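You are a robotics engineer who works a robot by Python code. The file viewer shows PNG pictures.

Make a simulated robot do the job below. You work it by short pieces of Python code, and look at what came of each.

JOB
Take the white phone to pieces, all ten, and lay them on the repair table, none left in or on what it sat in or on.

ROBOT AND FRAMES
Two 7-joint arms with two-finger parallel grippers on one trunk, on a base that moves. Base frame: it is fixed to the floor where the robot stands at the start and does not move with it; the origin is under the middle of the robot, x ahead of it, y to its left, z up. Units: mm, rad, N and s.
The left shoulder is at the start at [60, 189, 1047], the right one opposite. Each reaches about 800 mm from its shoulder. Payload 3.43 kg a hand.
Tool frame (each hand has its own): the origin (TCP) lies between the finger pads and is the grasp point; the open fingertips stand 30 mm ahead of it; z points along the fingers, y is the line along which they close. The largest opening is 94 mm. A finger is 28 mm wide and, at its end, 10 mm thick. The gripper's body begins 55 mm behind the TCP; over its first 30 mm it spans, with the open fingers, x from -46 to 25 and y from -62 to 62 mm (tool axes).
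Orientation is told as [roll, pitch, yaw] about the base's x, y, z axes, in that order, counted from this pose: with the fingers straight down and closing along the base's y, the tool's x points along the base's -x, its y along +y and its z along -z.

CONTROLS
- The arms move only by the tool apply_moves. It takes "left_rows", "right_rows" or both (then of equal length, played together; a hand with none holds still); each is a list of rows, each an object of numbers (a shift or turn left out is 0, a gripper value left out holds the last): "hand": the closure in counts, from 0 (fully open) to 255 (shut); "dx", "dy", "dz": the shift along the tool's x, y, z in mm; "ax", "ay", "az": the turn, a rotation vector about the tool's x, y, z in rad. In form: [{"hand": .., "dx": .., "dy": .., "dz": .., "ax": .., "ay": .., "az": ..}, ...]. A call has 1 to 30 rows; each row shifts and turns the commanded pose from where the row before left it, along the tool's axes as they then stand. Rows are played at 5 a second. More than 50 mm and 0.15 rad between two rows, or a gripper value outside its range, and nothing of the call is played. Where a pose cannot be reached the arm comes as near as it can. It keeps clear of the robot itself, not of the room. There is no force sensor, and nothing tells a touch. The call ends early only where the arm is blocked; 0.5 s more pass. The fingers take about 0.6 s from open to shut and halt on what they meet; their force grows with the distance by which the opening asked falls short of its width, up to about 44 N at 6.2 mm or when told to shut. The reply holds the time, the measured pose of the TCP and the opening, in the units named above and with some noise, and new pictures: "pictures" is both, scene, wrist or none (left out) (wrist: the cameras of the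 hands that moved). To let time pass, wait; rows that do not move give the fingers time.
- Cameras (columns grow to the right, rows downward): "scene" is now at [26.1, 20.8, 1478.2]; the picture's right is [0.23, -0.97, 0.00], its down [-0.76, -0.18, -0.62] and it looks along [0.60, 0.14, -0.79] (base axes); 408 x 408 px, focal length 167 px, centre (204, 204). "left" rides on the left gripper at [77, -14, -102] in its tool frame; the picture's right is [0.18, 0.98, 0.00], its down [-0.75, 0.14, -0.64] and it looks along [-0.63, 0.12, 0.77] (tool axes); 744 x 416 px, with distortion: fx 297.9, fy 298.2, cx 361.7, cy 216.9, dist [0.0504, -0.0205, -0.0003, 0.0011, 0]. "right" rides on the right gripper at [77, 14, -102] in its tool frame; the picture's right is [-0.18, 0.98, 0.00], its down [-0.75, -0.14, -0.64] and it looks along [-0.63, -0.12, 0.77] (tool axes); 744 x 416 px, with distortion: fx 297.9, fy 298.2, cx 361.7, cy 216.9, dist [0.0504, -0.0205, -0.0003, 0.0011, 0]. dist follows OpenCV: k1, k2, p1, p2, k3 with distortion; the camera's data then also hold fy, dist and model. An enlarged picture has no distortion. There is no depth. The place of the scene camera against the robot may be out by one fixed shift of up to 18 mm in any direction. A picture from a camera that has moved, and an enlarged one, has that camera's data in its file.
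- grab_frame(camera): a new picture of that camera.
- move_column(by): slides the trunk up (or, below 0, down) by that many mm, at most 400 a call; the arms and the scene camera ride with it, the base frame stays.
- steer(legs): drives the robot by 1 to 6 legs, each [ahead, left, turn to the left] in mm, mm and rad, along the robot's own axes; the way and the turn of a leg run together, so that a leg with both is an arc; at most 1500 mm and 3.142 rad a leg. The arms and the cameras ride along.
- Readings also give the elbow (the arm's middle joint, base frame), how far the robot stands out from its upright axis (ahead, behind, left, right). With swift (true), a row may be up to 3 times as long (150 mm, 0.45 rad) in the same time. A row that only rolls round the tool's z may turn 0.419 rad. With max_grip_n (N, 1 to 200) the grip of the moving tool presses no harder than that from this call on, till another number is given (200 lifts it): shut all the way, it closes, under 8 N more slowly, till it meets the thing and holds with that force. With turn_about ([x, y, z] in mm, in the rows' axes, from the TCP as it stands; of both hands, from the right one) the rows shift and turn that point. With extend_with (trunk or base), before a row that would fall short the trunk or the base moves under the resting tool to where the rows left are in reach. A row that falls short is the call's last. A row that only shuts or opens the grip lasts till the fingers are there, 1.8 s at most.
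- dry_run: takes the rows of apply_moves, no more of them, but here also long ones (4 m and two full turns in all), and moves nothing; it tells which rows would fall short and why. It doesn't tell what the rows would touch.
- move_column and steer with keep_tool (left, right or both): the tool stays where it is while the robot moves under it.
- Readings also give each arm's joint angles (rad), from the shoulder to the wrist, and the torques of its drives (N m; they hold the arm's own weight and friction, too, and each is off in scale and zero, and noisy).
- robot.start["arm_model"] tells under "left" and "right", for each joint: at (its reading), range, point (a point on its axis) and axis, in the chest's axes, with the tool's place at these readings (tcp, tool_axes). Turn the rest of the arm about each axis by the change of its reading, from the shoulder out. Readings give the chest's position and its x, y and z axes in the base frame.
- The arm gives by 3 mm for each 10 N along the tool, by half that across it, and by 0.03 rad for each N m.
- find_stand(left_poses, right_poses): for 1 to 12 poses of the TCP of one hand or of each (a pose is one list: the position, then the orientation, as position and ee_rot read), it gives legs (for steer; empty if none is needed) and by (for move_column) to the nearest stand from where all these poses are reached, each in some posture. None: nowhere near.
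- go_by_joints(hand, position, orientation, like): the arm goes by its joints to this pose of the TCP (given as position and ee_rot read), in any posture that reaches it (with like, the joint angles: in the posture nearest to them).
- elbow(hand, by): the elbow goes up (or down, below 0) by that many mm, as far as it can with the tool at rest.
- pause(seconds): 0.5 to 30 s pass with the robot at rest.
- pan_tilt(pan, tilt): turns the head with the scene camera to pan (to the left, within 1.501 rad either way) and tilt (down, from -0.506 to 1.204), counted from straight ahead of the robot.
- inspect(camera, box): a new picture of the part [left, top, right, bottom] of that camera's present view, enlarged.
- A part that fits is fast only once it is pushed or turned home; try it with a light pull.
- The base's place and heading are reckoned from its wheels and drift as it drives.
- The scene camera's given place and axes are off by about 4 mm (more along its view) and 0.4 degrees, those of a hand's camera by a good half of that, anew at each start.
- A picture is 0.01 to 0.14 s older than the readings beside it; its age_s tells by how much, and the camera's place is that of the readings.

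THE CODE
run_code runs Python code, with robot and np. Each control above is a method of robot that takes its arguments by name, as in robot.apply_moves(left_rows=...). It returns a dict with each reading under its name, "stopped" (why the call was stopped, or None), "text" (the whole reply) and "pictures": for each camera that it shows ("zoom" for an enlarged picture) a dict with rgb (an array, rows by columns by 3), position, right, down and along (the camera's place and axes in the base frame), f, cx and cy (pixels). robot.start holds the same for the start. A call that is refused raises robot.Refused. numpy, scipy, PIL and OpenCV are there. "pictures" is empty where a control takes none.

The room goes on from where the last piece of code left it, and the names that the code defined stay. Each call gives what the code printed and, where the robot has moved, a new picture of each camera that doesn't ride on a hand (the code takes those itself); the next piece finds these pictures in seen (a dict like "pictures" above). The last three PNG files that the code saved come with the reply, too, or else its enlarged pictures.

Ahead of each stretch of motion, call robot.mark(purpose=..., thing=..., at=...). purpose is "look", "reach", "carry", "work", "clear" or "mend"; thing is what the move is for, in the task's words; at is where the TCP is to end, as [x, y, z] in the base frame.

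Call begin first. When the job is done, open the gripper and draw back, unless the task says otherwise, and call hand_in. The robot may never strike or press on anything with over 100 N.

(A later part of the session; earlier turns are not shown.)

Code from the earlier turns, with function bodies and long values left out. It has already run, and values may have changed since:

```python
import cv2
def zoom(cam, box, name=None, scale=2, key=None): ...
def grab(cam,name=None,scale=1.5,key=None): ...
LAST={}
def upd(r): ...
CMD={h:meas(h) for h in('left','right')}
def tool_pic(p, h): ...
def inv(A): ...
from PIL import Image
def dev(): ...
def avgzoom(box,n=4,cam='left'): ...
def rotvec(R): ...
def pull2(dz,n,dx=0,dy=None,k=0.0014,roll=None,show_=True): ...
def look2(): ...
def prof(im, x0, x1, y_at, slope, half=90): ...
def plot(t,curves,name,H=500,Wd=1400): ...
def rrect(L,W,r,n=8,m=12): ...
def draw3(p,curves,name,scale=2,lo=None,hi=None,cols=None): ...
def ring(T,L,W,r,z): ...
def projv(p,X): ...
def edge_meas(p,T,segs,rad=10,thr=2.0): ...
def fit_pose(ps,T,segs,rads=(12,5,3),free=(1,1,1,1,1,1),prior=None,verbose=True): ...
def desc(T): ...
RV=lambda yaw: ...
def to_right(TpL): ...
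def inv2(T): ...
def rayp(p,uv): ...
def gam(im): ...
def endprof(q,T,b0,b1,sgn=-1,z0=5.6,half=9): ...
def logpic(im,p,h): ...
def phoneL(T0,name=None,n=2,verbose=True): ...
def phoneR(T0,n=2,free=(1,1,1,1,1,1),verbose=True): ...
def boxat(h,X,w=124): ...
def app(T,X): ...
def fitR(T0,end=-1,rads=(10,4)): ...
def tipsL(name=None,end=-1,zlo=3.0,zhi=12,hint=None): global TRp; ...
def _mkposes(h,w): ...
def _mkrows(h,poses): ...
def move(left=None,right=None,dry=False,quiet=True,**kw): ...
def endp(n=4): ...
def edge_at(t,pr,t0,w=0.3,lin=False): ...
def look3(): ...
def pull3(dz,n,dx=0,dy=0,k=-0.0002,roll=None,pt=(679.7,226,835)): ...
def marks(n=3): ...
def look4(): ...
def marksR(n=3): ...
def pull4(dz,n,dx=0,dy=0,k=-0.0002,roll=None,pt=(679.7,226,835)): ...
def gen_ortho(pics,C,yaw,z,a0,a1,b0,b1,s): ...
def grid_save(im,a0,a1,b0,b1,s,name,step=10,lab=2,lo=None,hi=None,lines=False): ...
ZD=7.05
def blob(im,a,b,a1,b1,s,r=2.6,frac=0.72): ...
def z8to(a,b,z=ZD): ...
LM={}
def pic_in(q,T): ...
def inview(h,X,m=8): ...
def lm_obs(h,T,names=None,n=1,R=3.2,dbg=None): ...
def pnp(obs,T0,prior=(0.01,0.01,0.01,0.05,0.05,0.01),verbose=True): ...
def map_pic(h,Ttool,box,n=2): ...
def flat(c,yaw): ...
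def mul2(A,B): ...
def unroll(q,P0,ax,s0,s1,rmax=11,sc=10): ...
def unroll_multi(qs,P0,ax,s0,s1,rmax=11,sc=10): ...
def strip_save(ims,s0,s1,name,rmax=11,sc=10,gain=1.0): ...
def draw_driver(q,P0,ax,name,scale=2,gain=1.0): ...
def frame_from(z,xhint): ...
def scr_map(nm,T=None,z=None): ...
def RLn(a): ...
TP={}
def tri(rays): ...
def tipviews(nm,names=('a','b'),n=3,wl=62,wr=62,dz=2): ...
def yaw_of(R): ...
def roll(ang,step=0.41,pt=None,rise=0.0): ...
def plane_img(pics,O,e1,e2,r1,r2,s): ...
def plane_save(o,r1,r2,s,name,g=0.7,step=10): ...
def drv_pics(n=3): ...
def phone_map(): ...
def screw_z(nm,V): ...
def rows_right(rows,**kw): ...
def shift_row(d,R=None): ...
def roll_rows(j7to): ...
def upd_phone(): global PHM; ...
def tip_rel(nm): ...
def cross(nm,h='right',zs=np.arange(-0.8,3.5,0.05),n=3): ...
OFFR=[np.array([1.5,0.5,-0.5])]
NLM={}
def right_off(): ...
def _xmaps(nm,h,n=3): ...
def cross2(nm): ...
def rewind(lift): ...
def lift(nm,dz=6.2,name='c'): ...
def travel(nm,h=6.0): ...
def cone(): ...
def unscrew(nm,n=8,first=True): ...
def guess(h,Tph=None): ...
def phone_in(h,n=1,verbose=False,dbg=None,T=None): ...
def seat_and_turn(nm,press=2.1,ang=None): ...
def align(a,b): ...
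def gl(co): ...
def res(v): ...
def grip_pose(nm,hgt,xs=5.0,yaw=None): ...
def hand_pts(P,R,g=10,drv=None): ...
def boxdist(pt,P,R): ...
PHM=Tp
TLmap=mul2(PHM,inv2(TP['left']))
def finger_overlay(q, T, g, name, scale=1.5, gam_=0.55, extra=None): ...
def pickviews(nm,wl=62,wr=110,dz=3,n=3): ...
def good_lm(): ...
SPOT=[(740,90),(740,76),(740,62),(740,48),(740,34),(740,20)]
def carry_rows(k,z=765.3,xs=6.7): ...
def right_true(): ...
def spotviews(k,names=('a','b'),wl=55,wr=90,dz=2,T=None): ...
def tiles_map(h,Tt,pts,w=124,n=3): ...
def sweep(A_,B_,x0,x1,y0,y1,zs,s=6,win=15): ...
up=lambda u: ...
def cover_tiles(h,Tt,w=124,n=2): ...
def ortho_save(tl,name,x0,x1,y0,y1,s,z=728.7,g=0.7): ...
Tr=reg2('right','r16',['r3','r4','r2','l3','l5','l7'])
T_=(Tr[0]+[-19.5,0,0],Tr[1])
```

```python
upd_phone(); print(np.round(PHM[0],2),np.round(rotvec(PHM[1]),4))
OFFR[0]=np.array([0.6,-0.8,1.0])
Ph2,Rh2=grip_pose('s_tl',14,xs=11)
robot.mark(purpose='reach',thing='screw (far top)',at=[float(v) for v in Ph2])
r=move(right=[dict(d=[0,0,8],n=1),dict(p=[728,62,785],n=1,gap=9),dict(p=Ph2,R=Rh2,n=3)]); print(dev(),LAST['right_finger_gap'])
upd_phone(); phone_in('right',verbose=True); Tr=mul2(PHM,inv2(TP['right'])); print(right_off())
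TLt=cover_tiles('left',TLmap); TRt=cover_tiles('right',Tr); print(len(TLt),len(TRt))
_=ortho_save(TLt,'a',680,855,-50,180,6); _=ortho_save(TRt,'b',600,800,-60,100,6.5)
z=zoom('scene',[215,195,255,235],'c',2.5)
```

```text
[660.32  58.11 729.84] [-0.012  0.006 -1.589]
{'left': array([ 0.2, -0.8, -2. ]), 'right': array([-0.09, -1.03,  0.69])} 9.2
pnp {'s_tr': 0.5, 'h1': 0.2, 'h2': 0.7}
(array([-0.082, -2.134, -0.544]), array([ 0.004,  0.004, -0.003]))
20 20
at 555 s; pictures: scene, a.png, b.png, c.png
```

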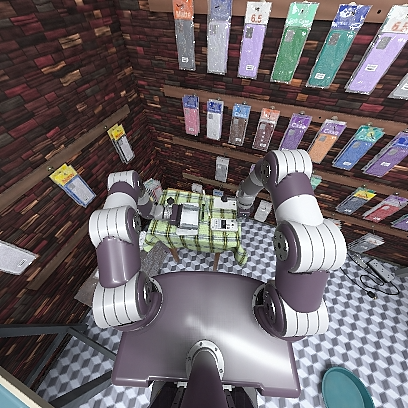

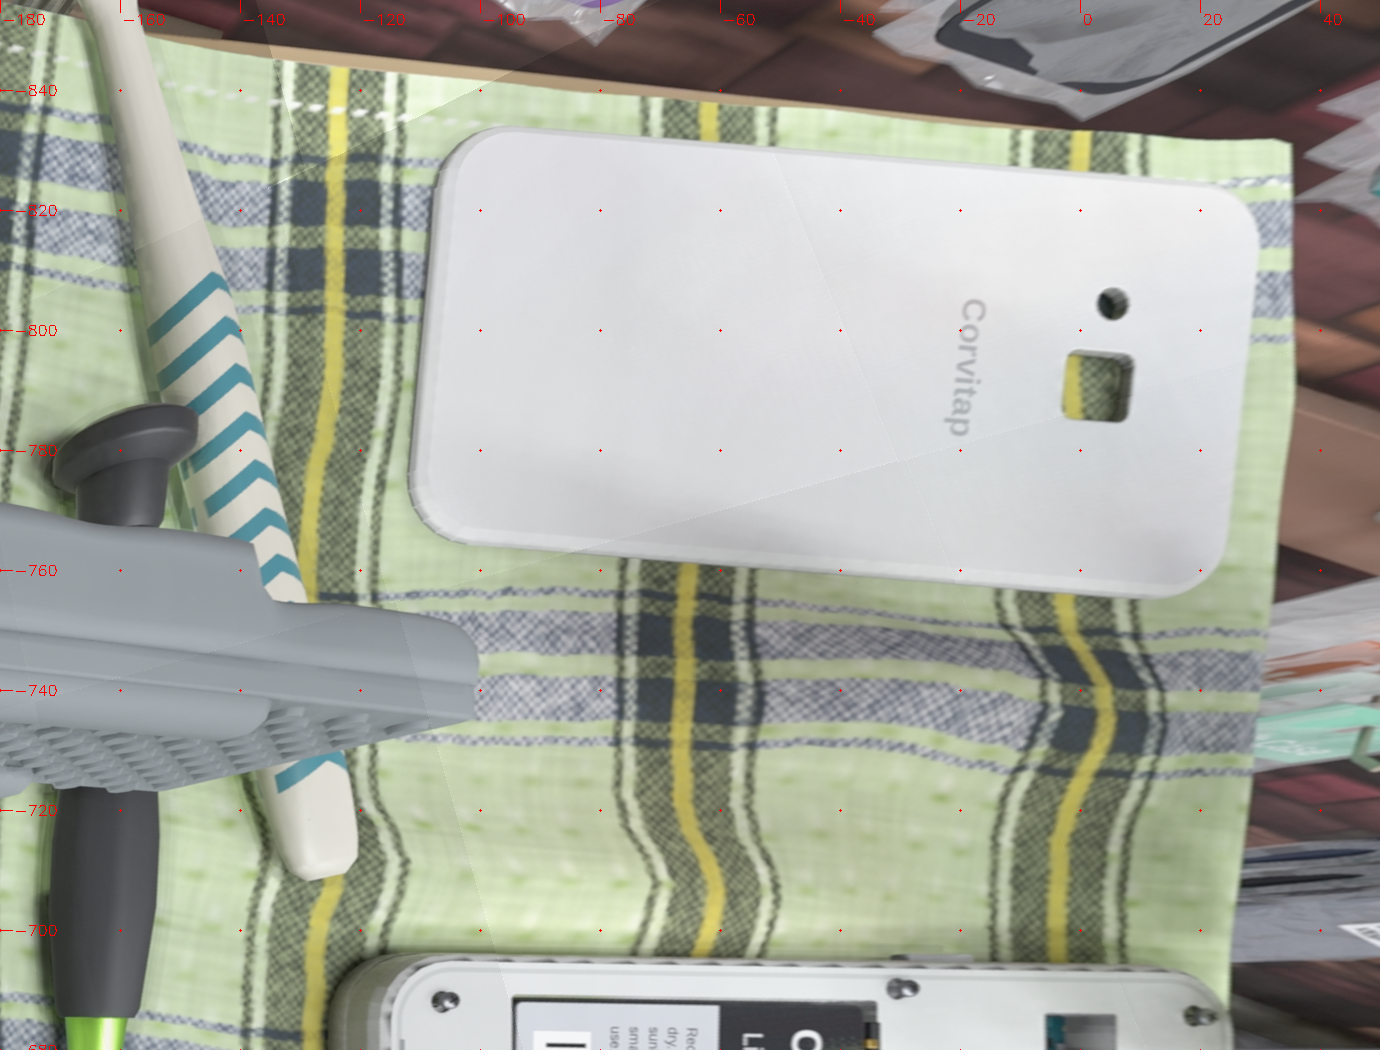

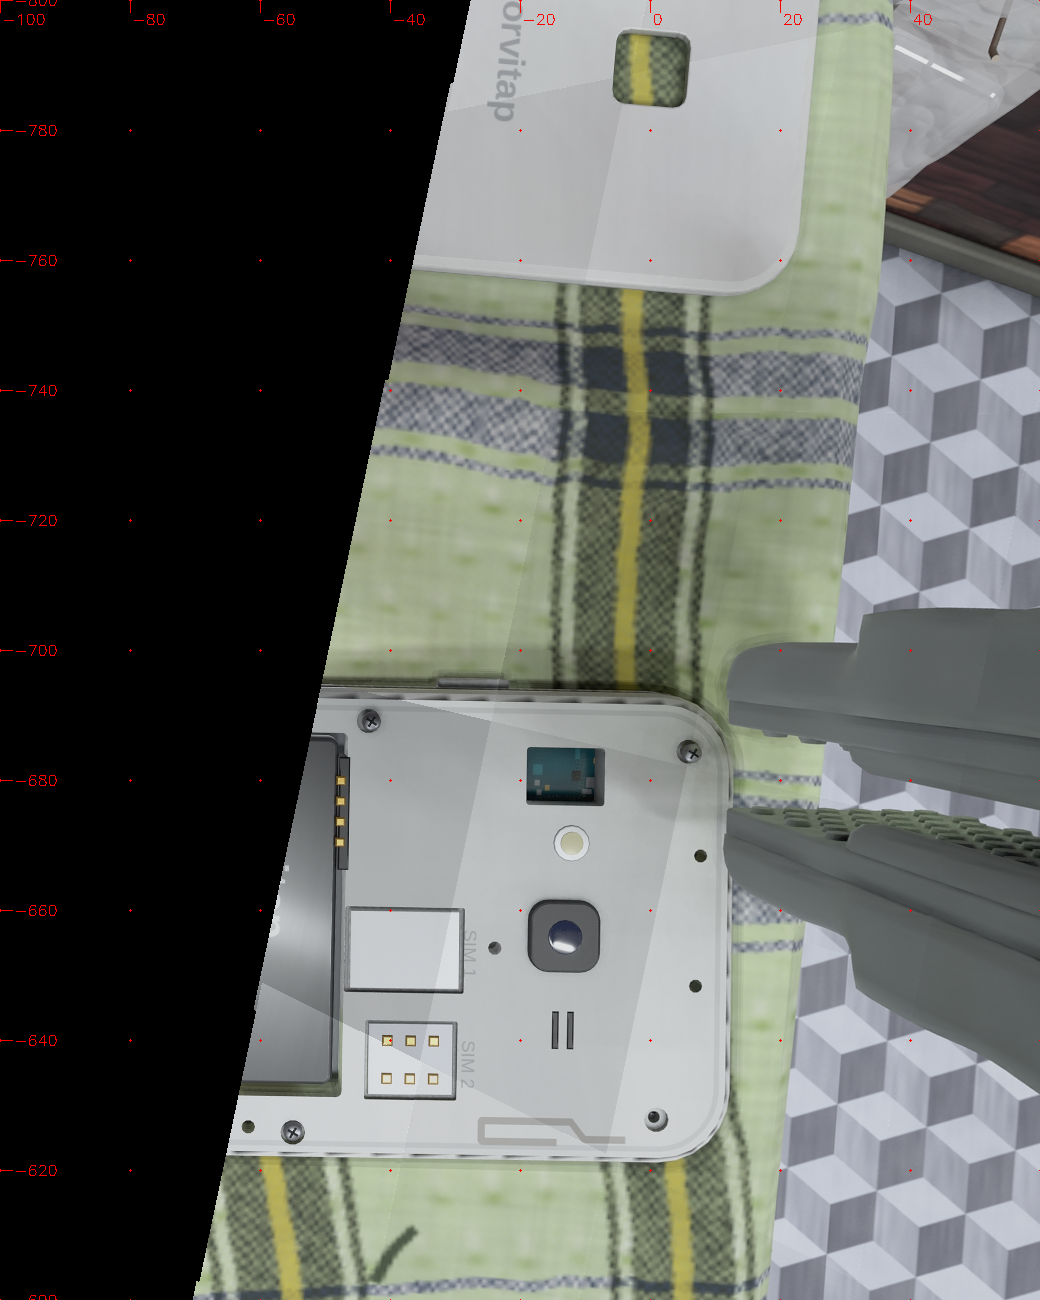

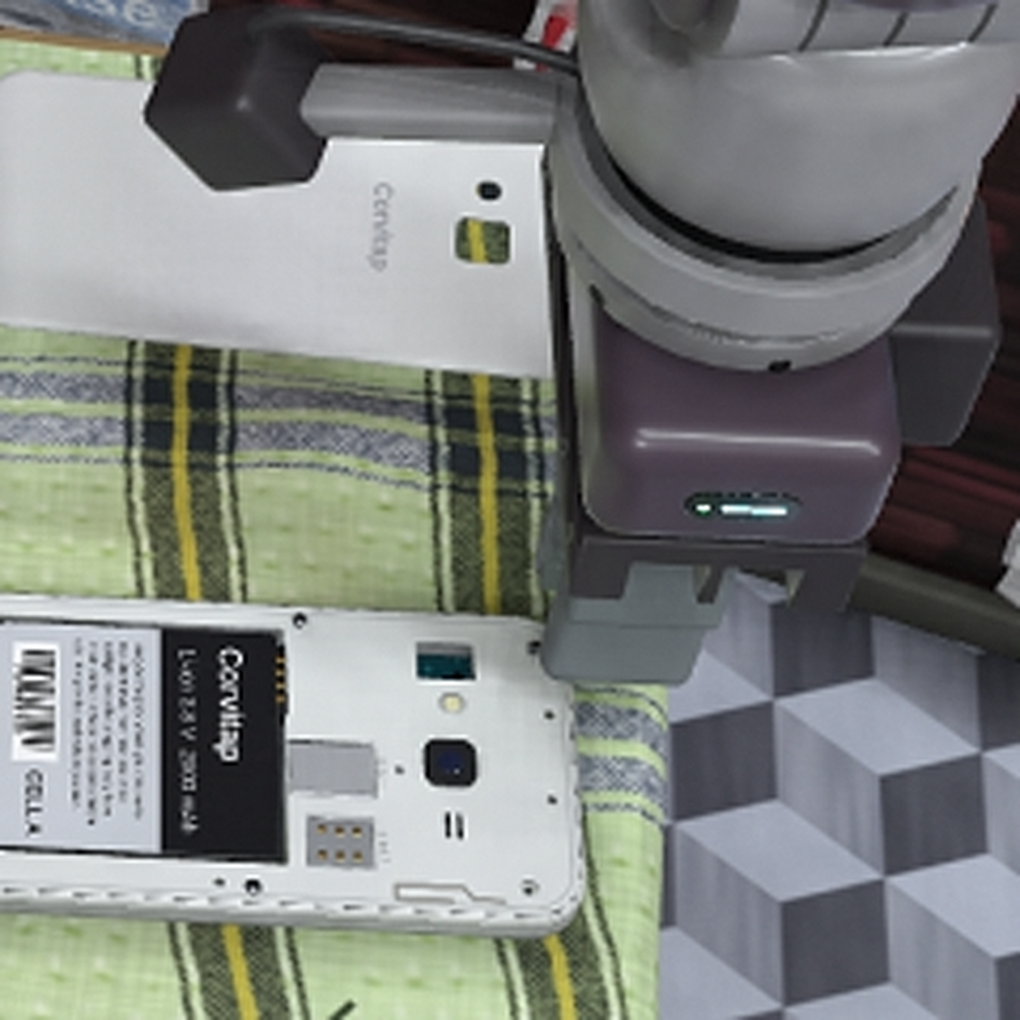

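```python
def big(h,box,name,n=6,g=0.6,size=(1116,626)):
    im,p=avgzoom(box,n,h); Image.fromarray(np.clip(255*(np.clip(im,0,255)/255)**g,0,255).astype(np.uint8)).resize(size,Image.BICUBIC).save(name+'.png'); return im,p
_=big('right',boxat('right',app(TP['right'],np.r_[LM['s_tr'],ZD]),w=30),'a')
_=big('left',boxat('left',app(inv2(TLmap),app(Tr,[0,0,28])),w=70),'b')
_=big('right',boxat('right',np.array([[14,0,32.],[0,0,0]]),w=100),'c',g=0.5)
```

```text
at 555 s; pictures: a.png, b.png, c.png
```

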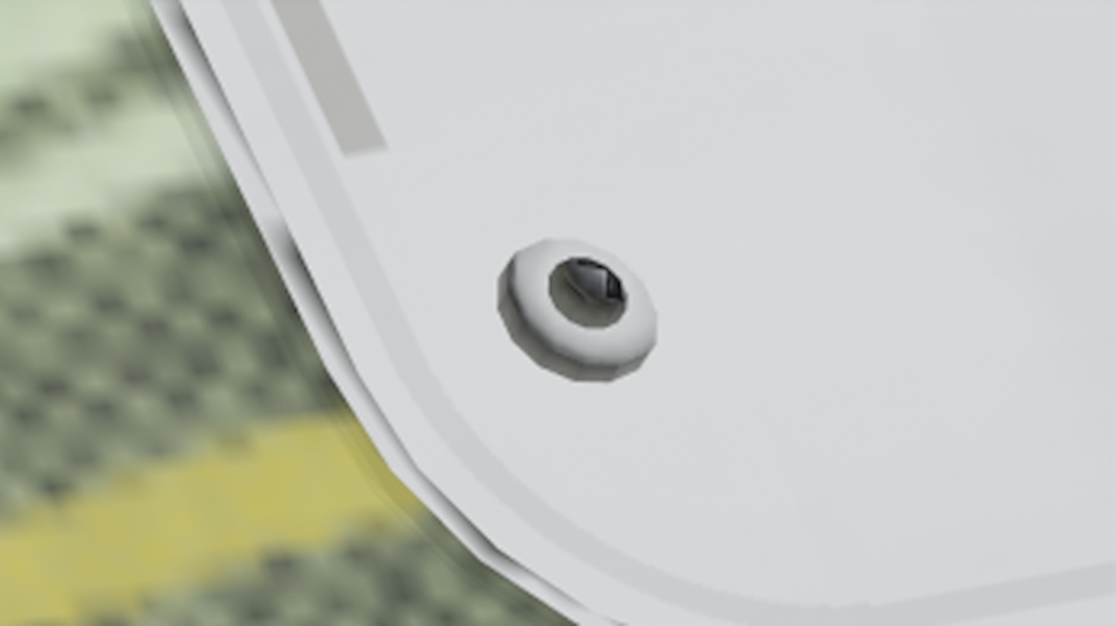

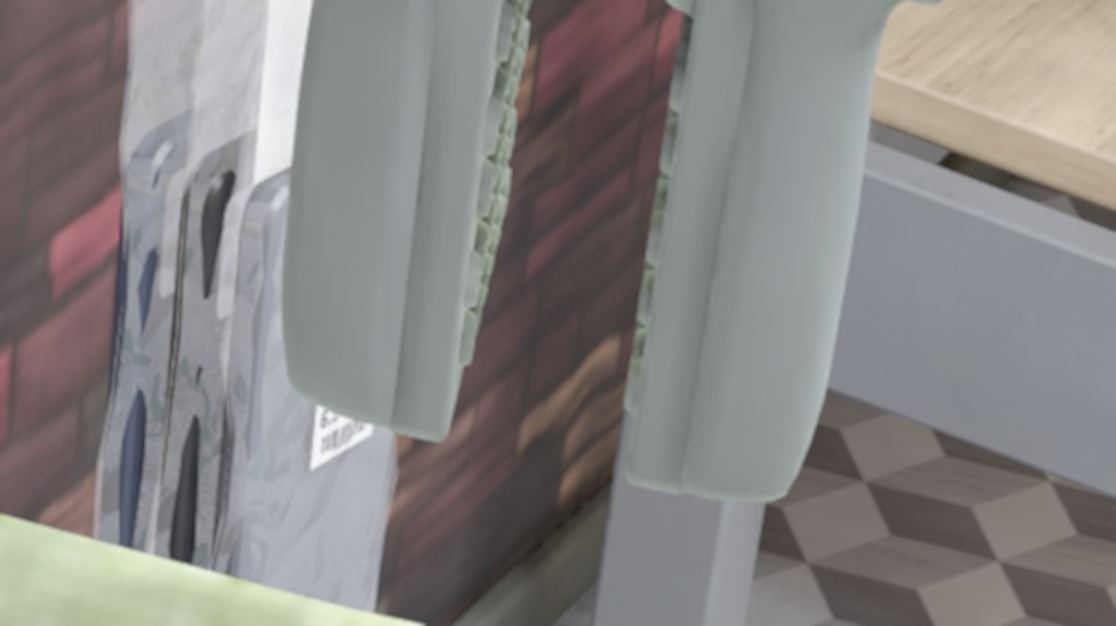

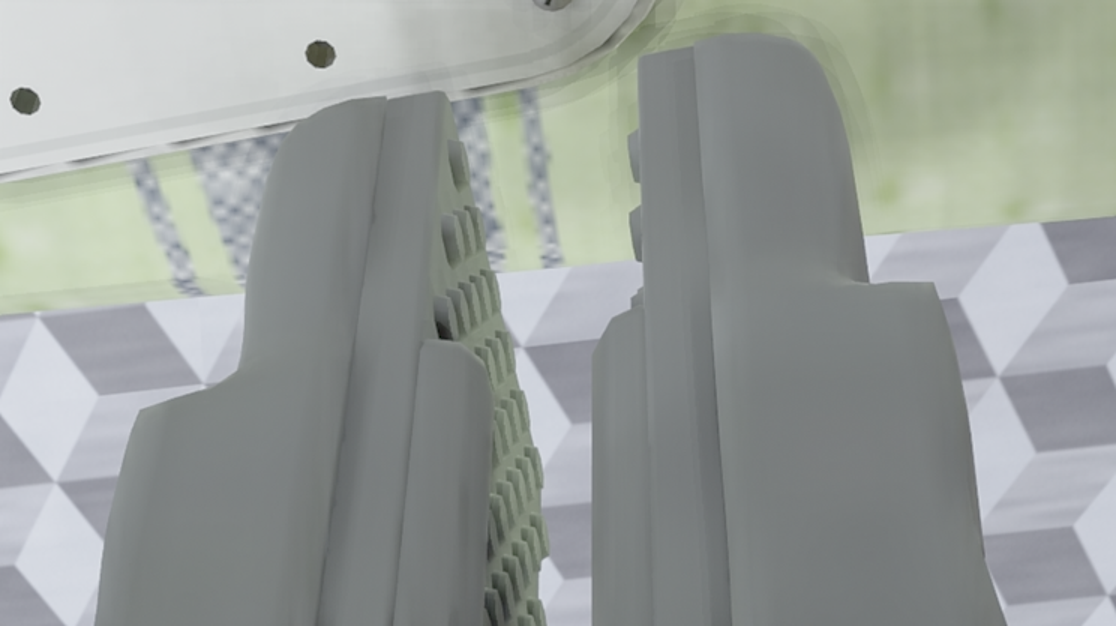

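```python
def hand_to(c,h='right',n=2,**kw):
    r=robot.apply_moves(**{h+'_rows':[dict(hand=float(c))]+[dict() for i in range(n)]},**kw); upd(r); return LAST[h+'_finger_gap']
def seam():
    im,p=avgzoom(boxat('right',np.array([13,0,28.]),w=70),3,'right'); q=tool_pic(p,'right')
    o=plane_img([dict(q,rgb=im)],[13.7-1.4,0,0],[0,1,0],[0,0,1],(-16,16),(22,29),25).mean(2).mean(0); g=np.gradient(cv2.GaussianBlur(o[None],(0,0),2)[0])
    return o,g,im
robot.mark(purpose='look',thing='try a gentle opening for the screw heads',at=[float(v) for v in CMD['right'][0]])
o0,g0,im0=seam()
print(hand_to(249,max_grip_n=3))
o1,g1,im1=seam()
Image.fromarray(np.clip(255*(np.vstack([im0,im1])/255)**0.5,0,255).astype(np.uint8)).save('a.png')
for g in (g0,g1):
    k=[i for i in range(5,len(g)-5) if abs(g[i])==np.abs(g[i-5:i+6]).max() and abs(g[i])>0.35]; print([(round(i/25-16,2),round(float(g[i]),1)) for i in k])
```

```text
3.0
[(-15.64, -2.9), (-10.52, -0.5), (-10.0, 0.6), (-9.36, -2.5), (-8.68, 1.4), (-6.24, -0.8), (-5.8, 1.1), (-5.36, -1.3), (-4.4, 3.6), (-3.16, 0.8), (-2.48, -0.9), (-1.0, -1.2), (-0.16, 2.1), (4.6, -3.0), (5.32, -3.5), (7.88, -1.3), (8.52, 4.3), (9.08, -0.4), (9.32, -0.4)]
[(-14.28, 0.7), (-13.92, 0.6), (-13.24, -1.0), (-12.4, -4.3), (-7.68, -0.5), (-7.28, -0.6), (-6.72, 0.4), (-6.04, -2.6), (-5.4, 1.6), (-3.0, -0.9), (-2.52, 1.3), (-2.16, -1.5), (-1.76, 3.0), (-1.24, 3.2), (-0.76, -1.3), (-0.08, 1.7), (1.36, -3.8), (2.0, -6.4), (4.56, -1.5), (5.2, 4.7), (6.0, -0.4), (11.88, 0.5), (12.8, 1.6)]
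at 556 s; pictures: scene, a.png
```

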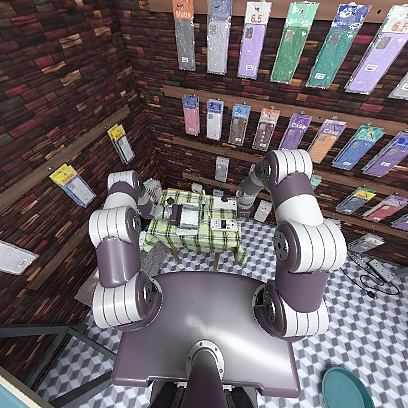

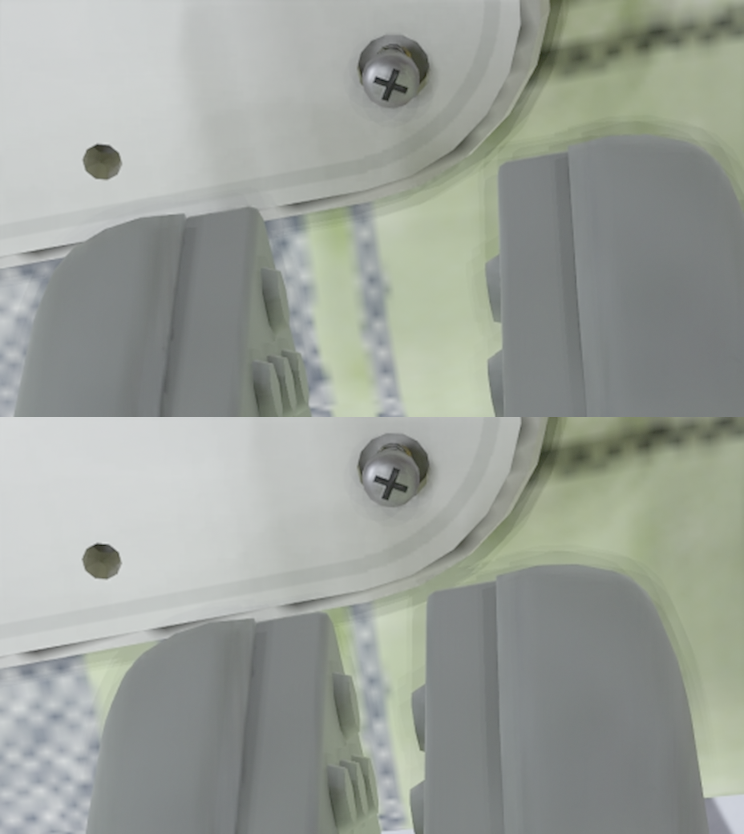

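```python
def visgap():
    o,g,im=seam(); x=np.arange(len(g))/25-16
    def pk(lo,hi):
        m=(x>lo)&(x<hi); return x[m][np.argmin(o[m]-cv2.GaussianBlur(o[None],(0,0),12)[0][m])]
    sc=[(o[i-12]+o[i+12]-2*o[i]) for i in range(12,len(o)-12)]; sc=np.r_[np.zeros(12),sc,np.zeros(12)]
    best=max(((sc[np.argmin(abs(x-(-0.42-d)))]+g[np.argmin(abs(x-(-0.15+d)))],d) for d in np.arange(2.5,12,0.04)))
    return round(2*best[1]-8.1,2),im
print(visgap()[0])
print(hand_to(250,n=3,max_grip_n=3)); v,im=visgap(); print(v); Image.fromarray(np.clip(255*(im/255)**0.5,0,255).astype(np.uint8)).save('a.png')
```

```text
15.14
3.0
15.14
at 557 s; pictures: scene, a.png
```

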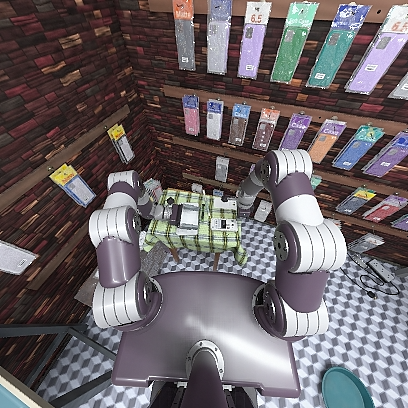

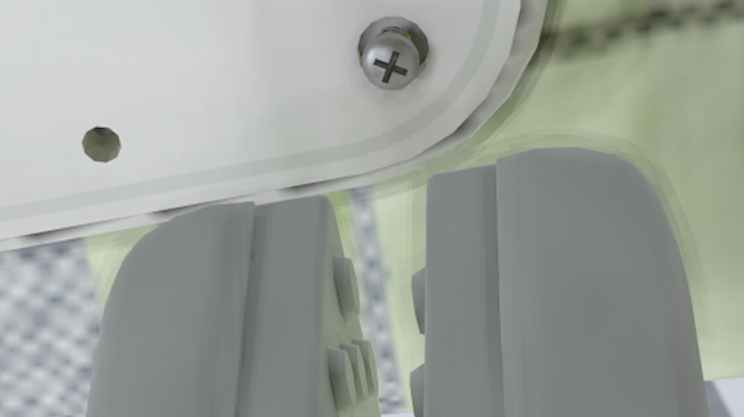

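```python
def visgap():
    o,g,im=seam(); x=np.arange(len(g))/25-16
    k=[i for i in range(5,len(g)-5) if abs(g[i])==np.abs(g[i-5:i+6]).max() and abs(g[i])>1.2 and -12<x[i]<12]
    return [(round(x[i],2),round(float(g[i]),1)) for i in k],im
print(visgap()[0])
print(hand_to(250,n=3,max_grip_n=8)); v,im=visgap(); print(v); Image.fromarray(np.clip(255*(im/255)**0.5,0,255).astype(np.uint8)).save('a.png')
```

```text
[(np.float64(-6.04), -2.5), (np.float64(-5.4), 1.6), (np.float64(-2.52), 1.3), (np.float64(-2.16), -1.5), (np.float64(-1.76), 3.0), (np.float64(-1.24), 3.2), (np.float64(-0.08), 1.7), (np.float64(1.36), -3.8), (np.float64(2.0), -6.5), (np.float64(4.56), -1.5), (np.float64(5.2), 4.6)]
3.0
[(np.float64(-6.04), -2.6), (np.float64(-5.4), 1.6), (np.float64(-2.52), 1.3), (np.float64(-2.16), -1.4), (np.float64(-1.72), 2.9), (np.float64(-1.24), 3.2), (np.float64(-0.76), -1.3), (np.float64(-0.08), 1.7), (np.float64(1.36), -3.8), (np.float64(2.0), -6.4), (np.float64(4.56), -1.5), (np.float64(5.2), 4.6)]
at 558 s; pictures: scene, a.png
```

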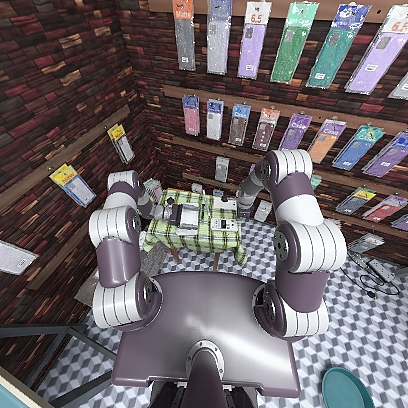

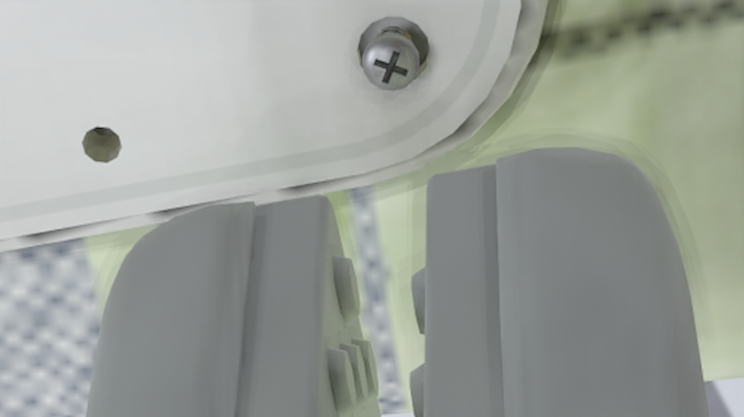

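```python
def nubgap():
    o,g,im=seam(); x=np.arange(len(g))/25-16
    m=(x>1.5)&(x<12); k=x[m][np.argmax(g[m])]      # outer seam of the +y pad
    return round(float(2*(k-5.2)+2.6),2),im
print(hand_to(235,n=1,max_grip_n=8),nubgap()[0])
print(hand_to(251,n=3,max_grip_n=8)); v,im=nubgap(); print(v); Image.fromarray(np.clip(255*(im/255)**0.5,0,255).astype(np.uint8)).save('a.png')
```

```text
7.9 7.64
0.0
-0.52
at 560 s; pictures: scene, a.png
```

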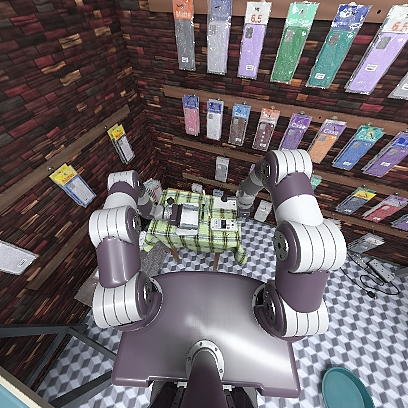

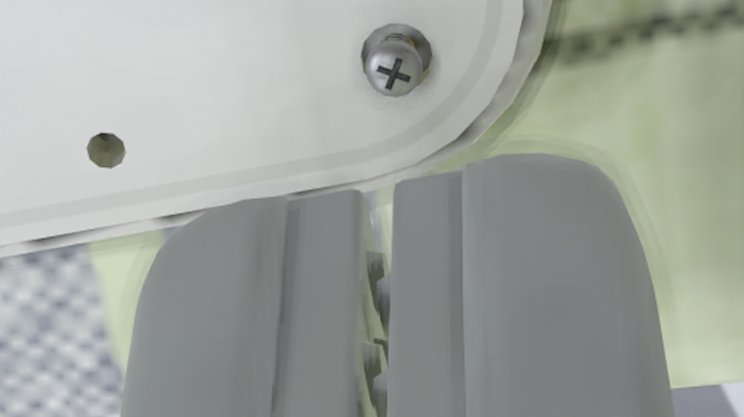

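```python
GOODX=[]
upd_phone(); print(np.round(PHM[0],2),np.round(rotvec(PHM[1]),4),NLM); phone_in('right',verbose=True); print(right_off())
FT=np.array([-1.4,-0.4,31.7])
def finger_overlay(q,T,g,name,scale=1.5,gam_=0.55,extra=None):
    im=cv2.resize(np.clip(255*(np.clip(q['rgb'],0,255)/255)**gam_,0,255).astype(np.uint8),None,fx=scale,fy=scale,interpolation=cv2.INTER_CUBIC); I=inv2(T)
    for sy in (-1,1):
        X=np.array([[14,sy*g/2,-10],[14,sy*g/2,0],[-13.7,sy*g/2,0],[-13.7,sy*g/2,-10]])+FT
        pts=projv(q,X@I[1].T+I[0])*scale; cv2.polylines(im,[(pts*8).astype(np.int32)],False,(255,0,0),1,cv2.LINE_AA,3)
    if extra is not None:
        for X in extra: cv2.circle(im,tuple((projv(q,X)*scale).astype(int)),2,(0,255,255),-1)
    Image.fromarray(im).save(name+'.png')
def pickviews(nm,wl=50,wr=80,dz=2,n=3,names=('a','b')):
    Vv=tipviews(nm,names=(None,None),wl=wl,wr=wr,dz=dz,n=n); g=LAST['right_finger_gap']
    for h,name in zip(('left','right'),names):
        if name: finger_overlay(Vv[h],TP['right'],g+1.2,name,extra=[np.r_[LM[nm],ZD+1.5]])
    s=app(TP['right'],np.r_[LM[nm],ZD])-FT; print(nm,'hole from the fingertips centre',np.round(s,2),'gap',g,NLM); return Vv
c=cross2('s_tl'); print(c)
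s=app(TP['right'],np.r_[LM['s_tl']+np.array(c['ab']),ZD])-FT; print(s, 'deck normal in tool',np.round(TP['right'][1][:,2],4))
```

```text
[660.15  58.4  730.  ] [-0.011  0.006 -1.589] {'right': 3, 'left': 7}
pnp {'s_tr': 0.4, 'h1': 0.3, 'h2': 0.6, 'h3': 0.1}
(array([-0.014, -2.123,  0.292]), array([ 0.004,  0.004, -0.001]))
{'z': 1.36, 'ab': [0.2, -0.3], 'ang': 60, 'score': 1.13, 'sl': 0.49}
[13.527  0.667 13.99 ] deck normal in tool [ 0.007  0.006 -1.   ]
at 560 s; pictures: 7030_zoom.png, 7031_zoom.png, 7032_zoom.png
```

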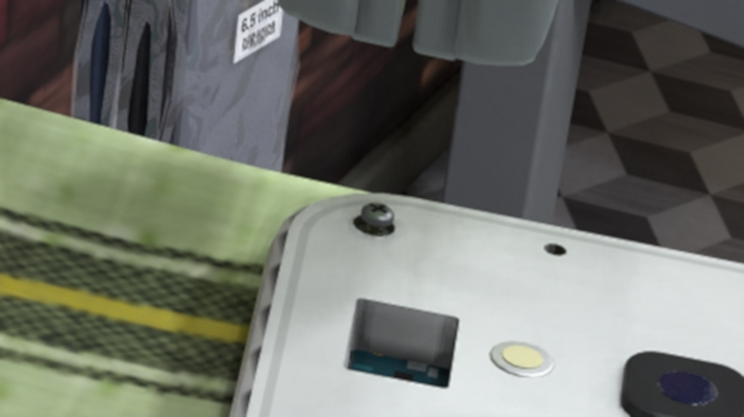

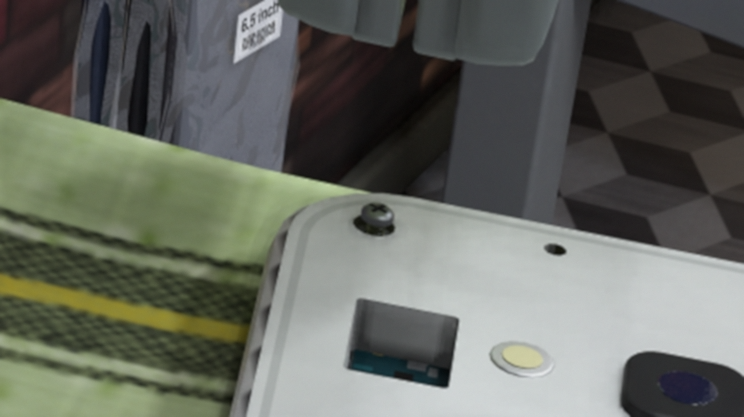

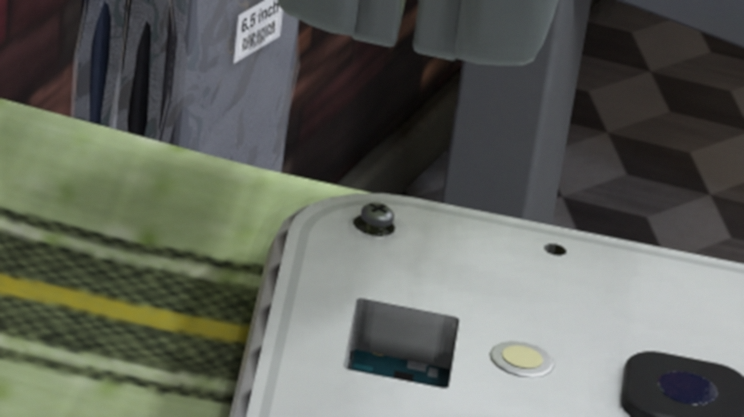

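```python
R=CMD['right'][1]
robot.mark(purpose='reach',thing='screw (far top)',at=[float(v) for v in CMD['right'][0]+R@np.array([3,0.67,14.2])])
r=move(right=[dict(d=R@np.array([3.0,0.67,6]),n=1,gap=8.1),dict(d=R@np.array([0,0,5.5]),n=2)],max_grip_n=30)
upd_phone(); phone_in('right',verbose=True); c=cross2('s_tl'); print(c); Vv=pickviews('s_tl')
```

```text
pnp {'s_tr': 0.5, 'h2': 0.4, 'h3': 0.2, 'h4': 0.2}
{'z': 1.32, 'ab': [0.2, -0.38], 'ang': 60, 'score': 1.25, 'sl': 0.48}
s_tl hole from the fingertips centre [10.83  0.01  2.42] gap 7.9 {'right': 4, 'left': 7}
at 561 s; pictures: scene, a.png, b.png
```

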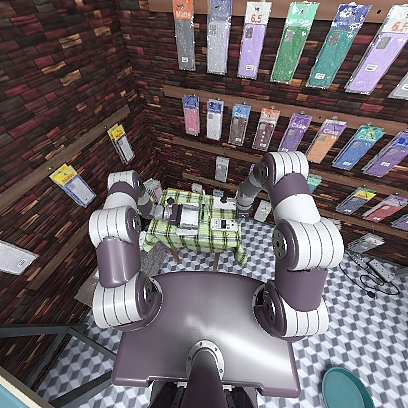

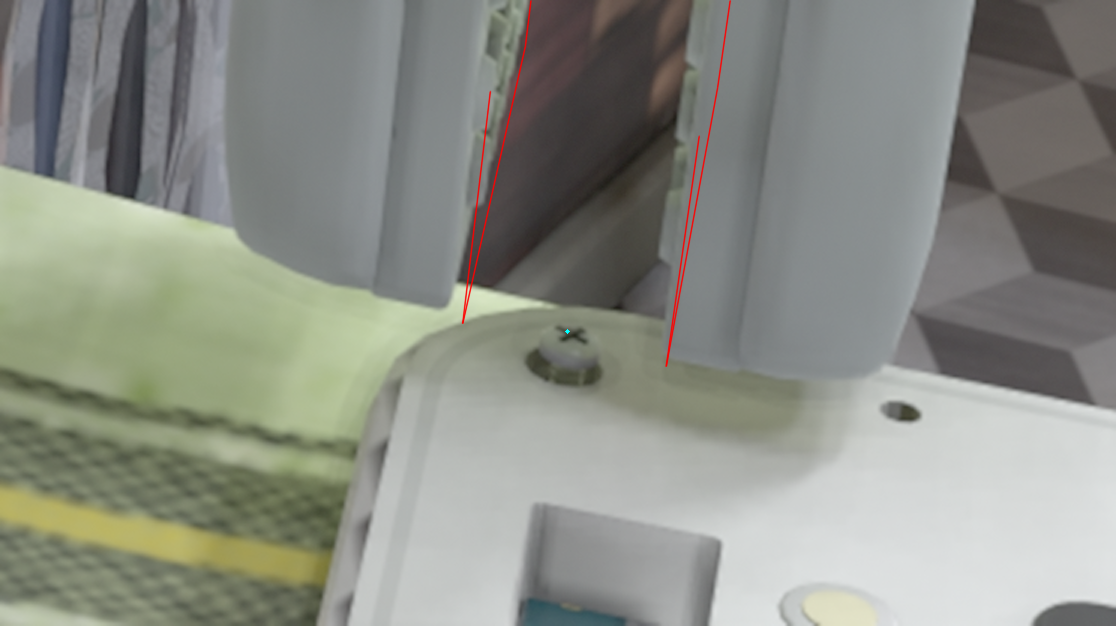

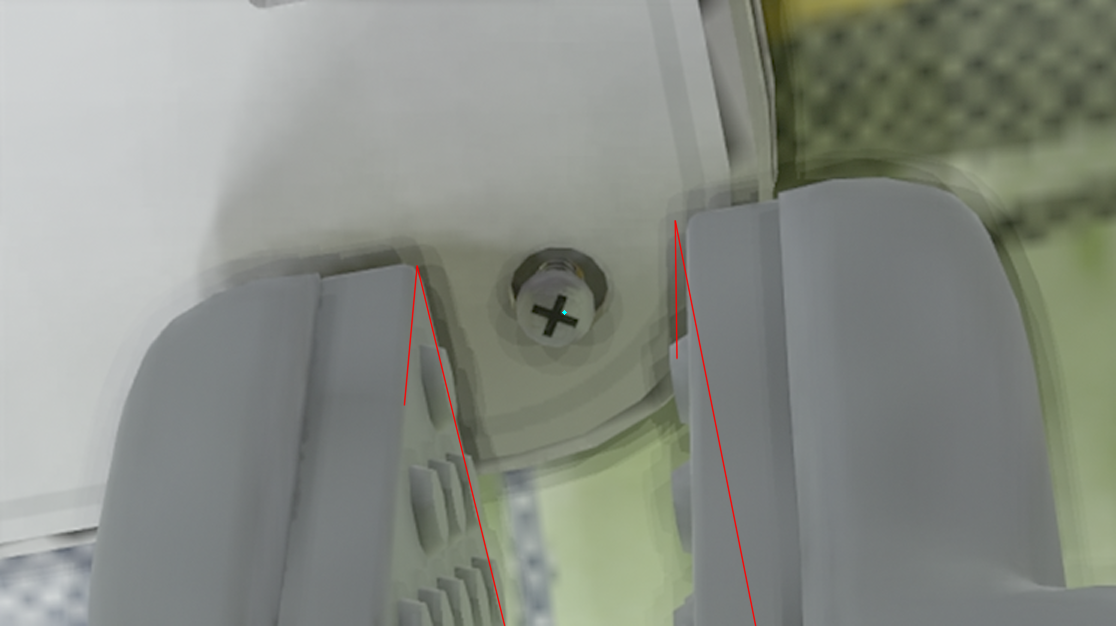

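```python
R=CMD['right'][1]; T0=TP['left']
r=move(right=[dict(d=R@np.array([0,-0.5,2.0]),n=1),dict(d=R@np.array([0,0,1.4]),n=1)])
upd_phone(); D=mul2(inv2(T0),TP['left']); print('phone moved',np.round(app(D,np.r_[LM['s_tl'],ZD])-np.r_[LM['s_tl'],ZD],2),np.round(rotvec(D[1]),4))
phone_in('right',verbose=True); c=cross2('s_tl'); print(c); Vv=pickviews('s_tl',wl=36,wr=70,dz=1)
```

```text
phone moved [ 0.1   0.01 -0.38] [-0.     0.002 -0.001]
pnp {'s_tr': 0.4, 'h2': 0.3, 'h3': 0.2, 'h4': 0.2}
{'z': 1.54, 'ab': [0.13, -0.31], 'ang': 57, 'score': 1.34, 'sl': 0.44}
s_tl hole from the fingertips centre [11.21  0.82 -0.37] gap 7.9 {'right': 4, 'left': 6}
at 562 s; pictures: scene, a.png, b.png
```

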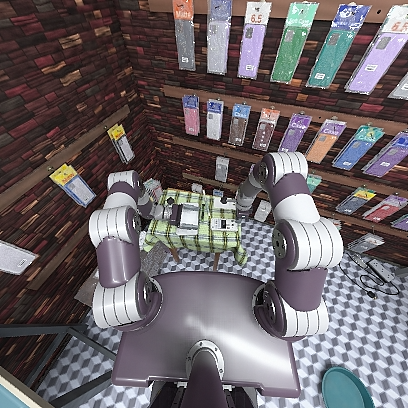

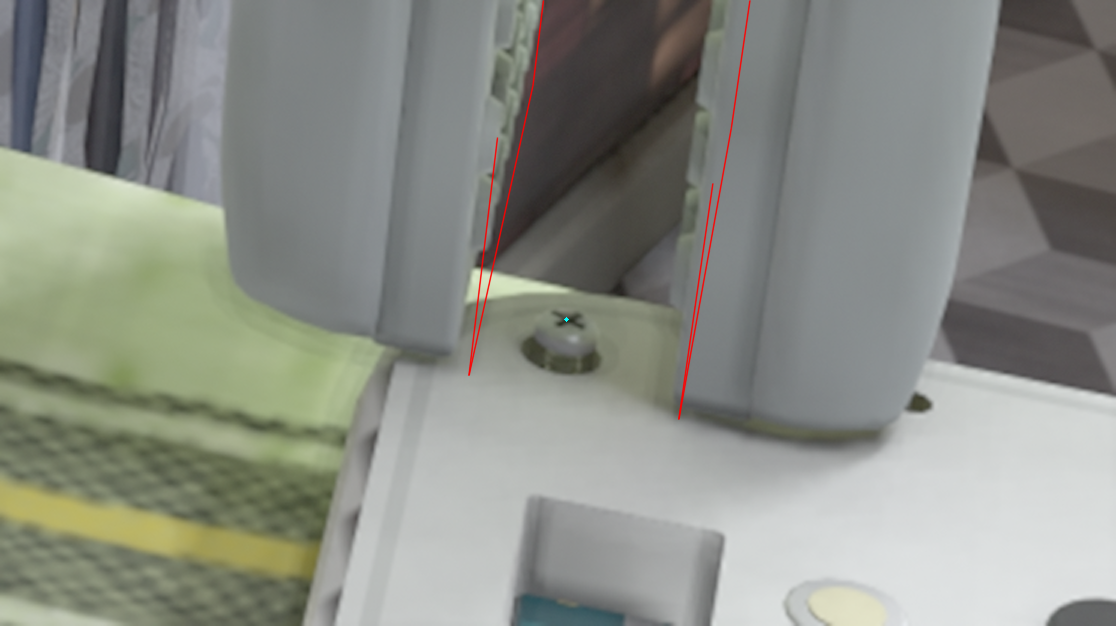

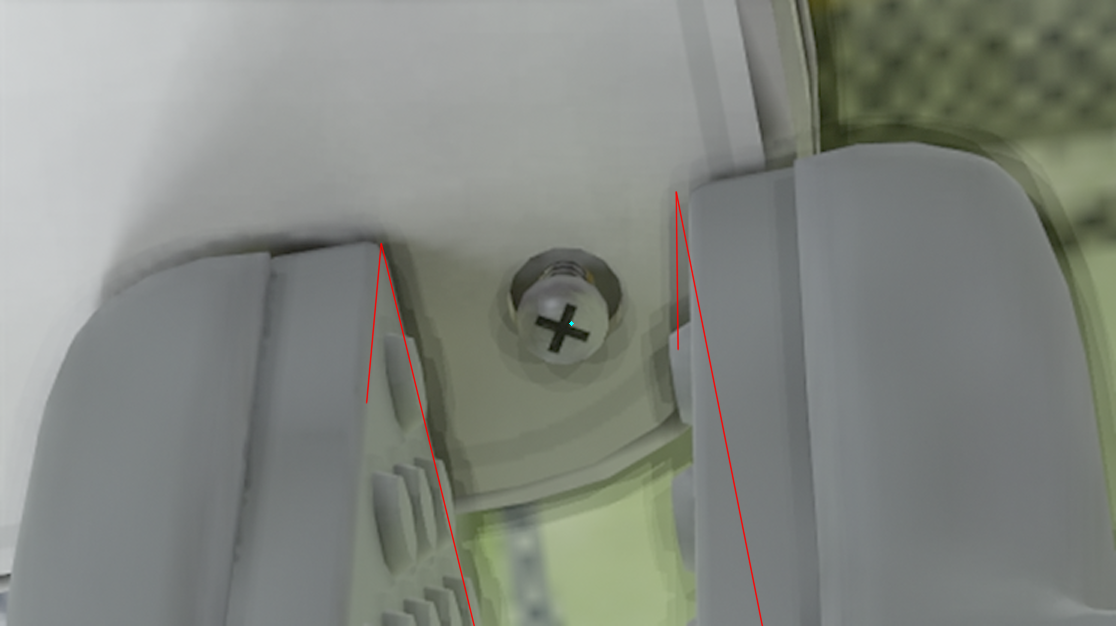

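```python
print(hand_to(249,n=2,max_grip_n=30)); print(nubgap()[0])
upd_phone(); phone_in('right'); Vv=pickviews('s_tl',wl=36,wr=70,dz=1)
```

```text
3.7
-3.16
s_tl hole from the fingertips centre [10.82  0.75 -0.49] gap 3.7 {'right': 4, 'left': 7}
at 563 s; pictures: scene, a.png, b.png
```

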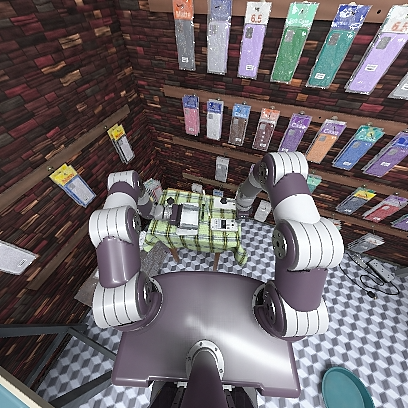

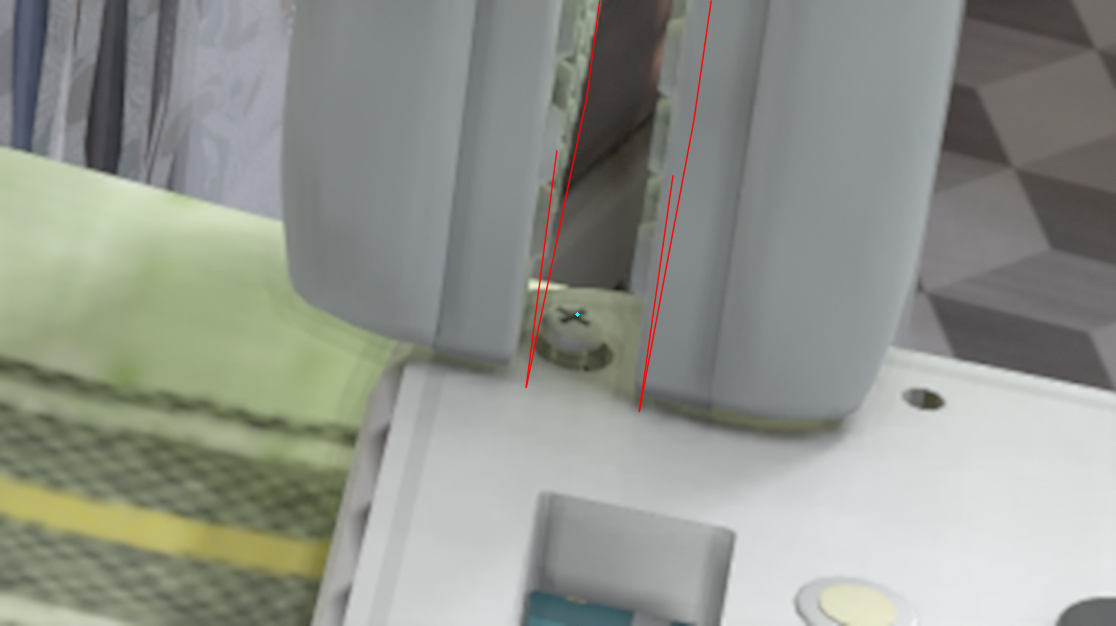

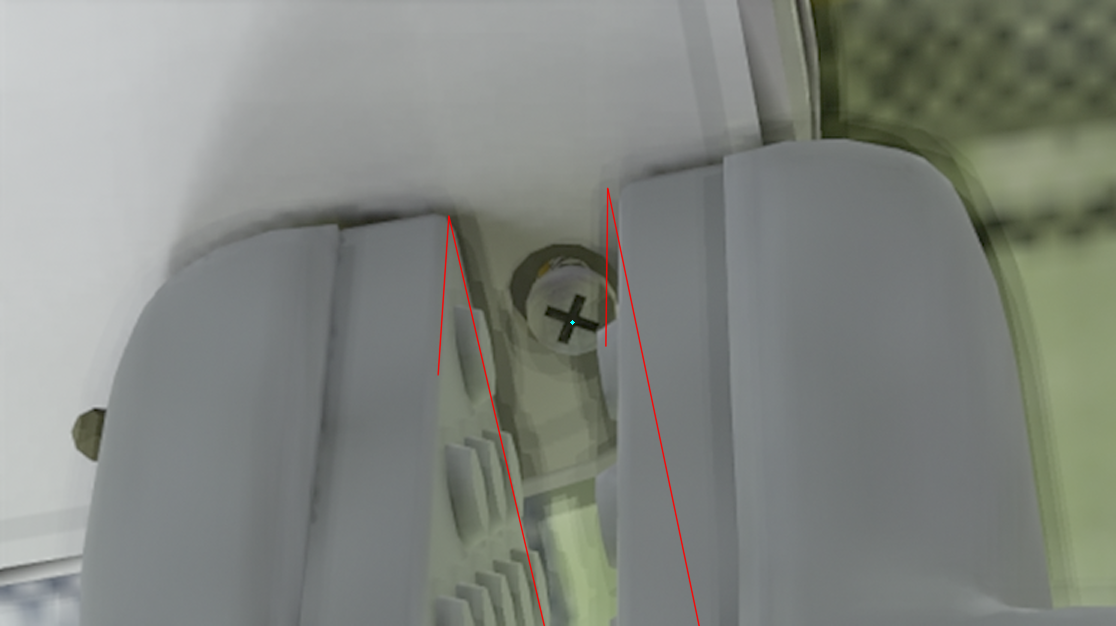

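```python
T0=TP['left']
r=move(right=[dict(d=[0,0,1.3],n=1),dict(n=1)]); print(LAST['right_finger_gap'])
upd_phone(); D=mul2(inv2(T0),TP['left']); print('phone moved',np.round(app(D,np.r_[LM['s_tl'],ZD])-np.r_[LM['s_tl'],ZD],2),np.round(rotvec(D[1]),4))
phone_in('right'); Vv=pickviews('s_tl',wl=36,wr=70,dz=1)
def nubgap():
    o,g,im=seam(); x=np.arange(len(g))/25-16
    ks=np.arange(2.5,11,0.04); f=lambda u: np.interp(u,x,g)
    sc=f(ks)-f(ks-0.64)-f(-0.84-ks)+f(-0.2-ks); k=ks[np.argmax(sc)]
    return round(float(2*(k-5.2)+2.6),2)
print(nubgap())
```

```text
3.7
phone moved [ 0.01 -0.01 -0.01] [-0.002 -0.    -0.   ]
s_tl hole from the fingertips centre [11.53 -0.07  0.82] gap 3.7 {'right': 4, 'left': 7}
3.36
at 564 s; pictures: scene, a.png, b.png
```

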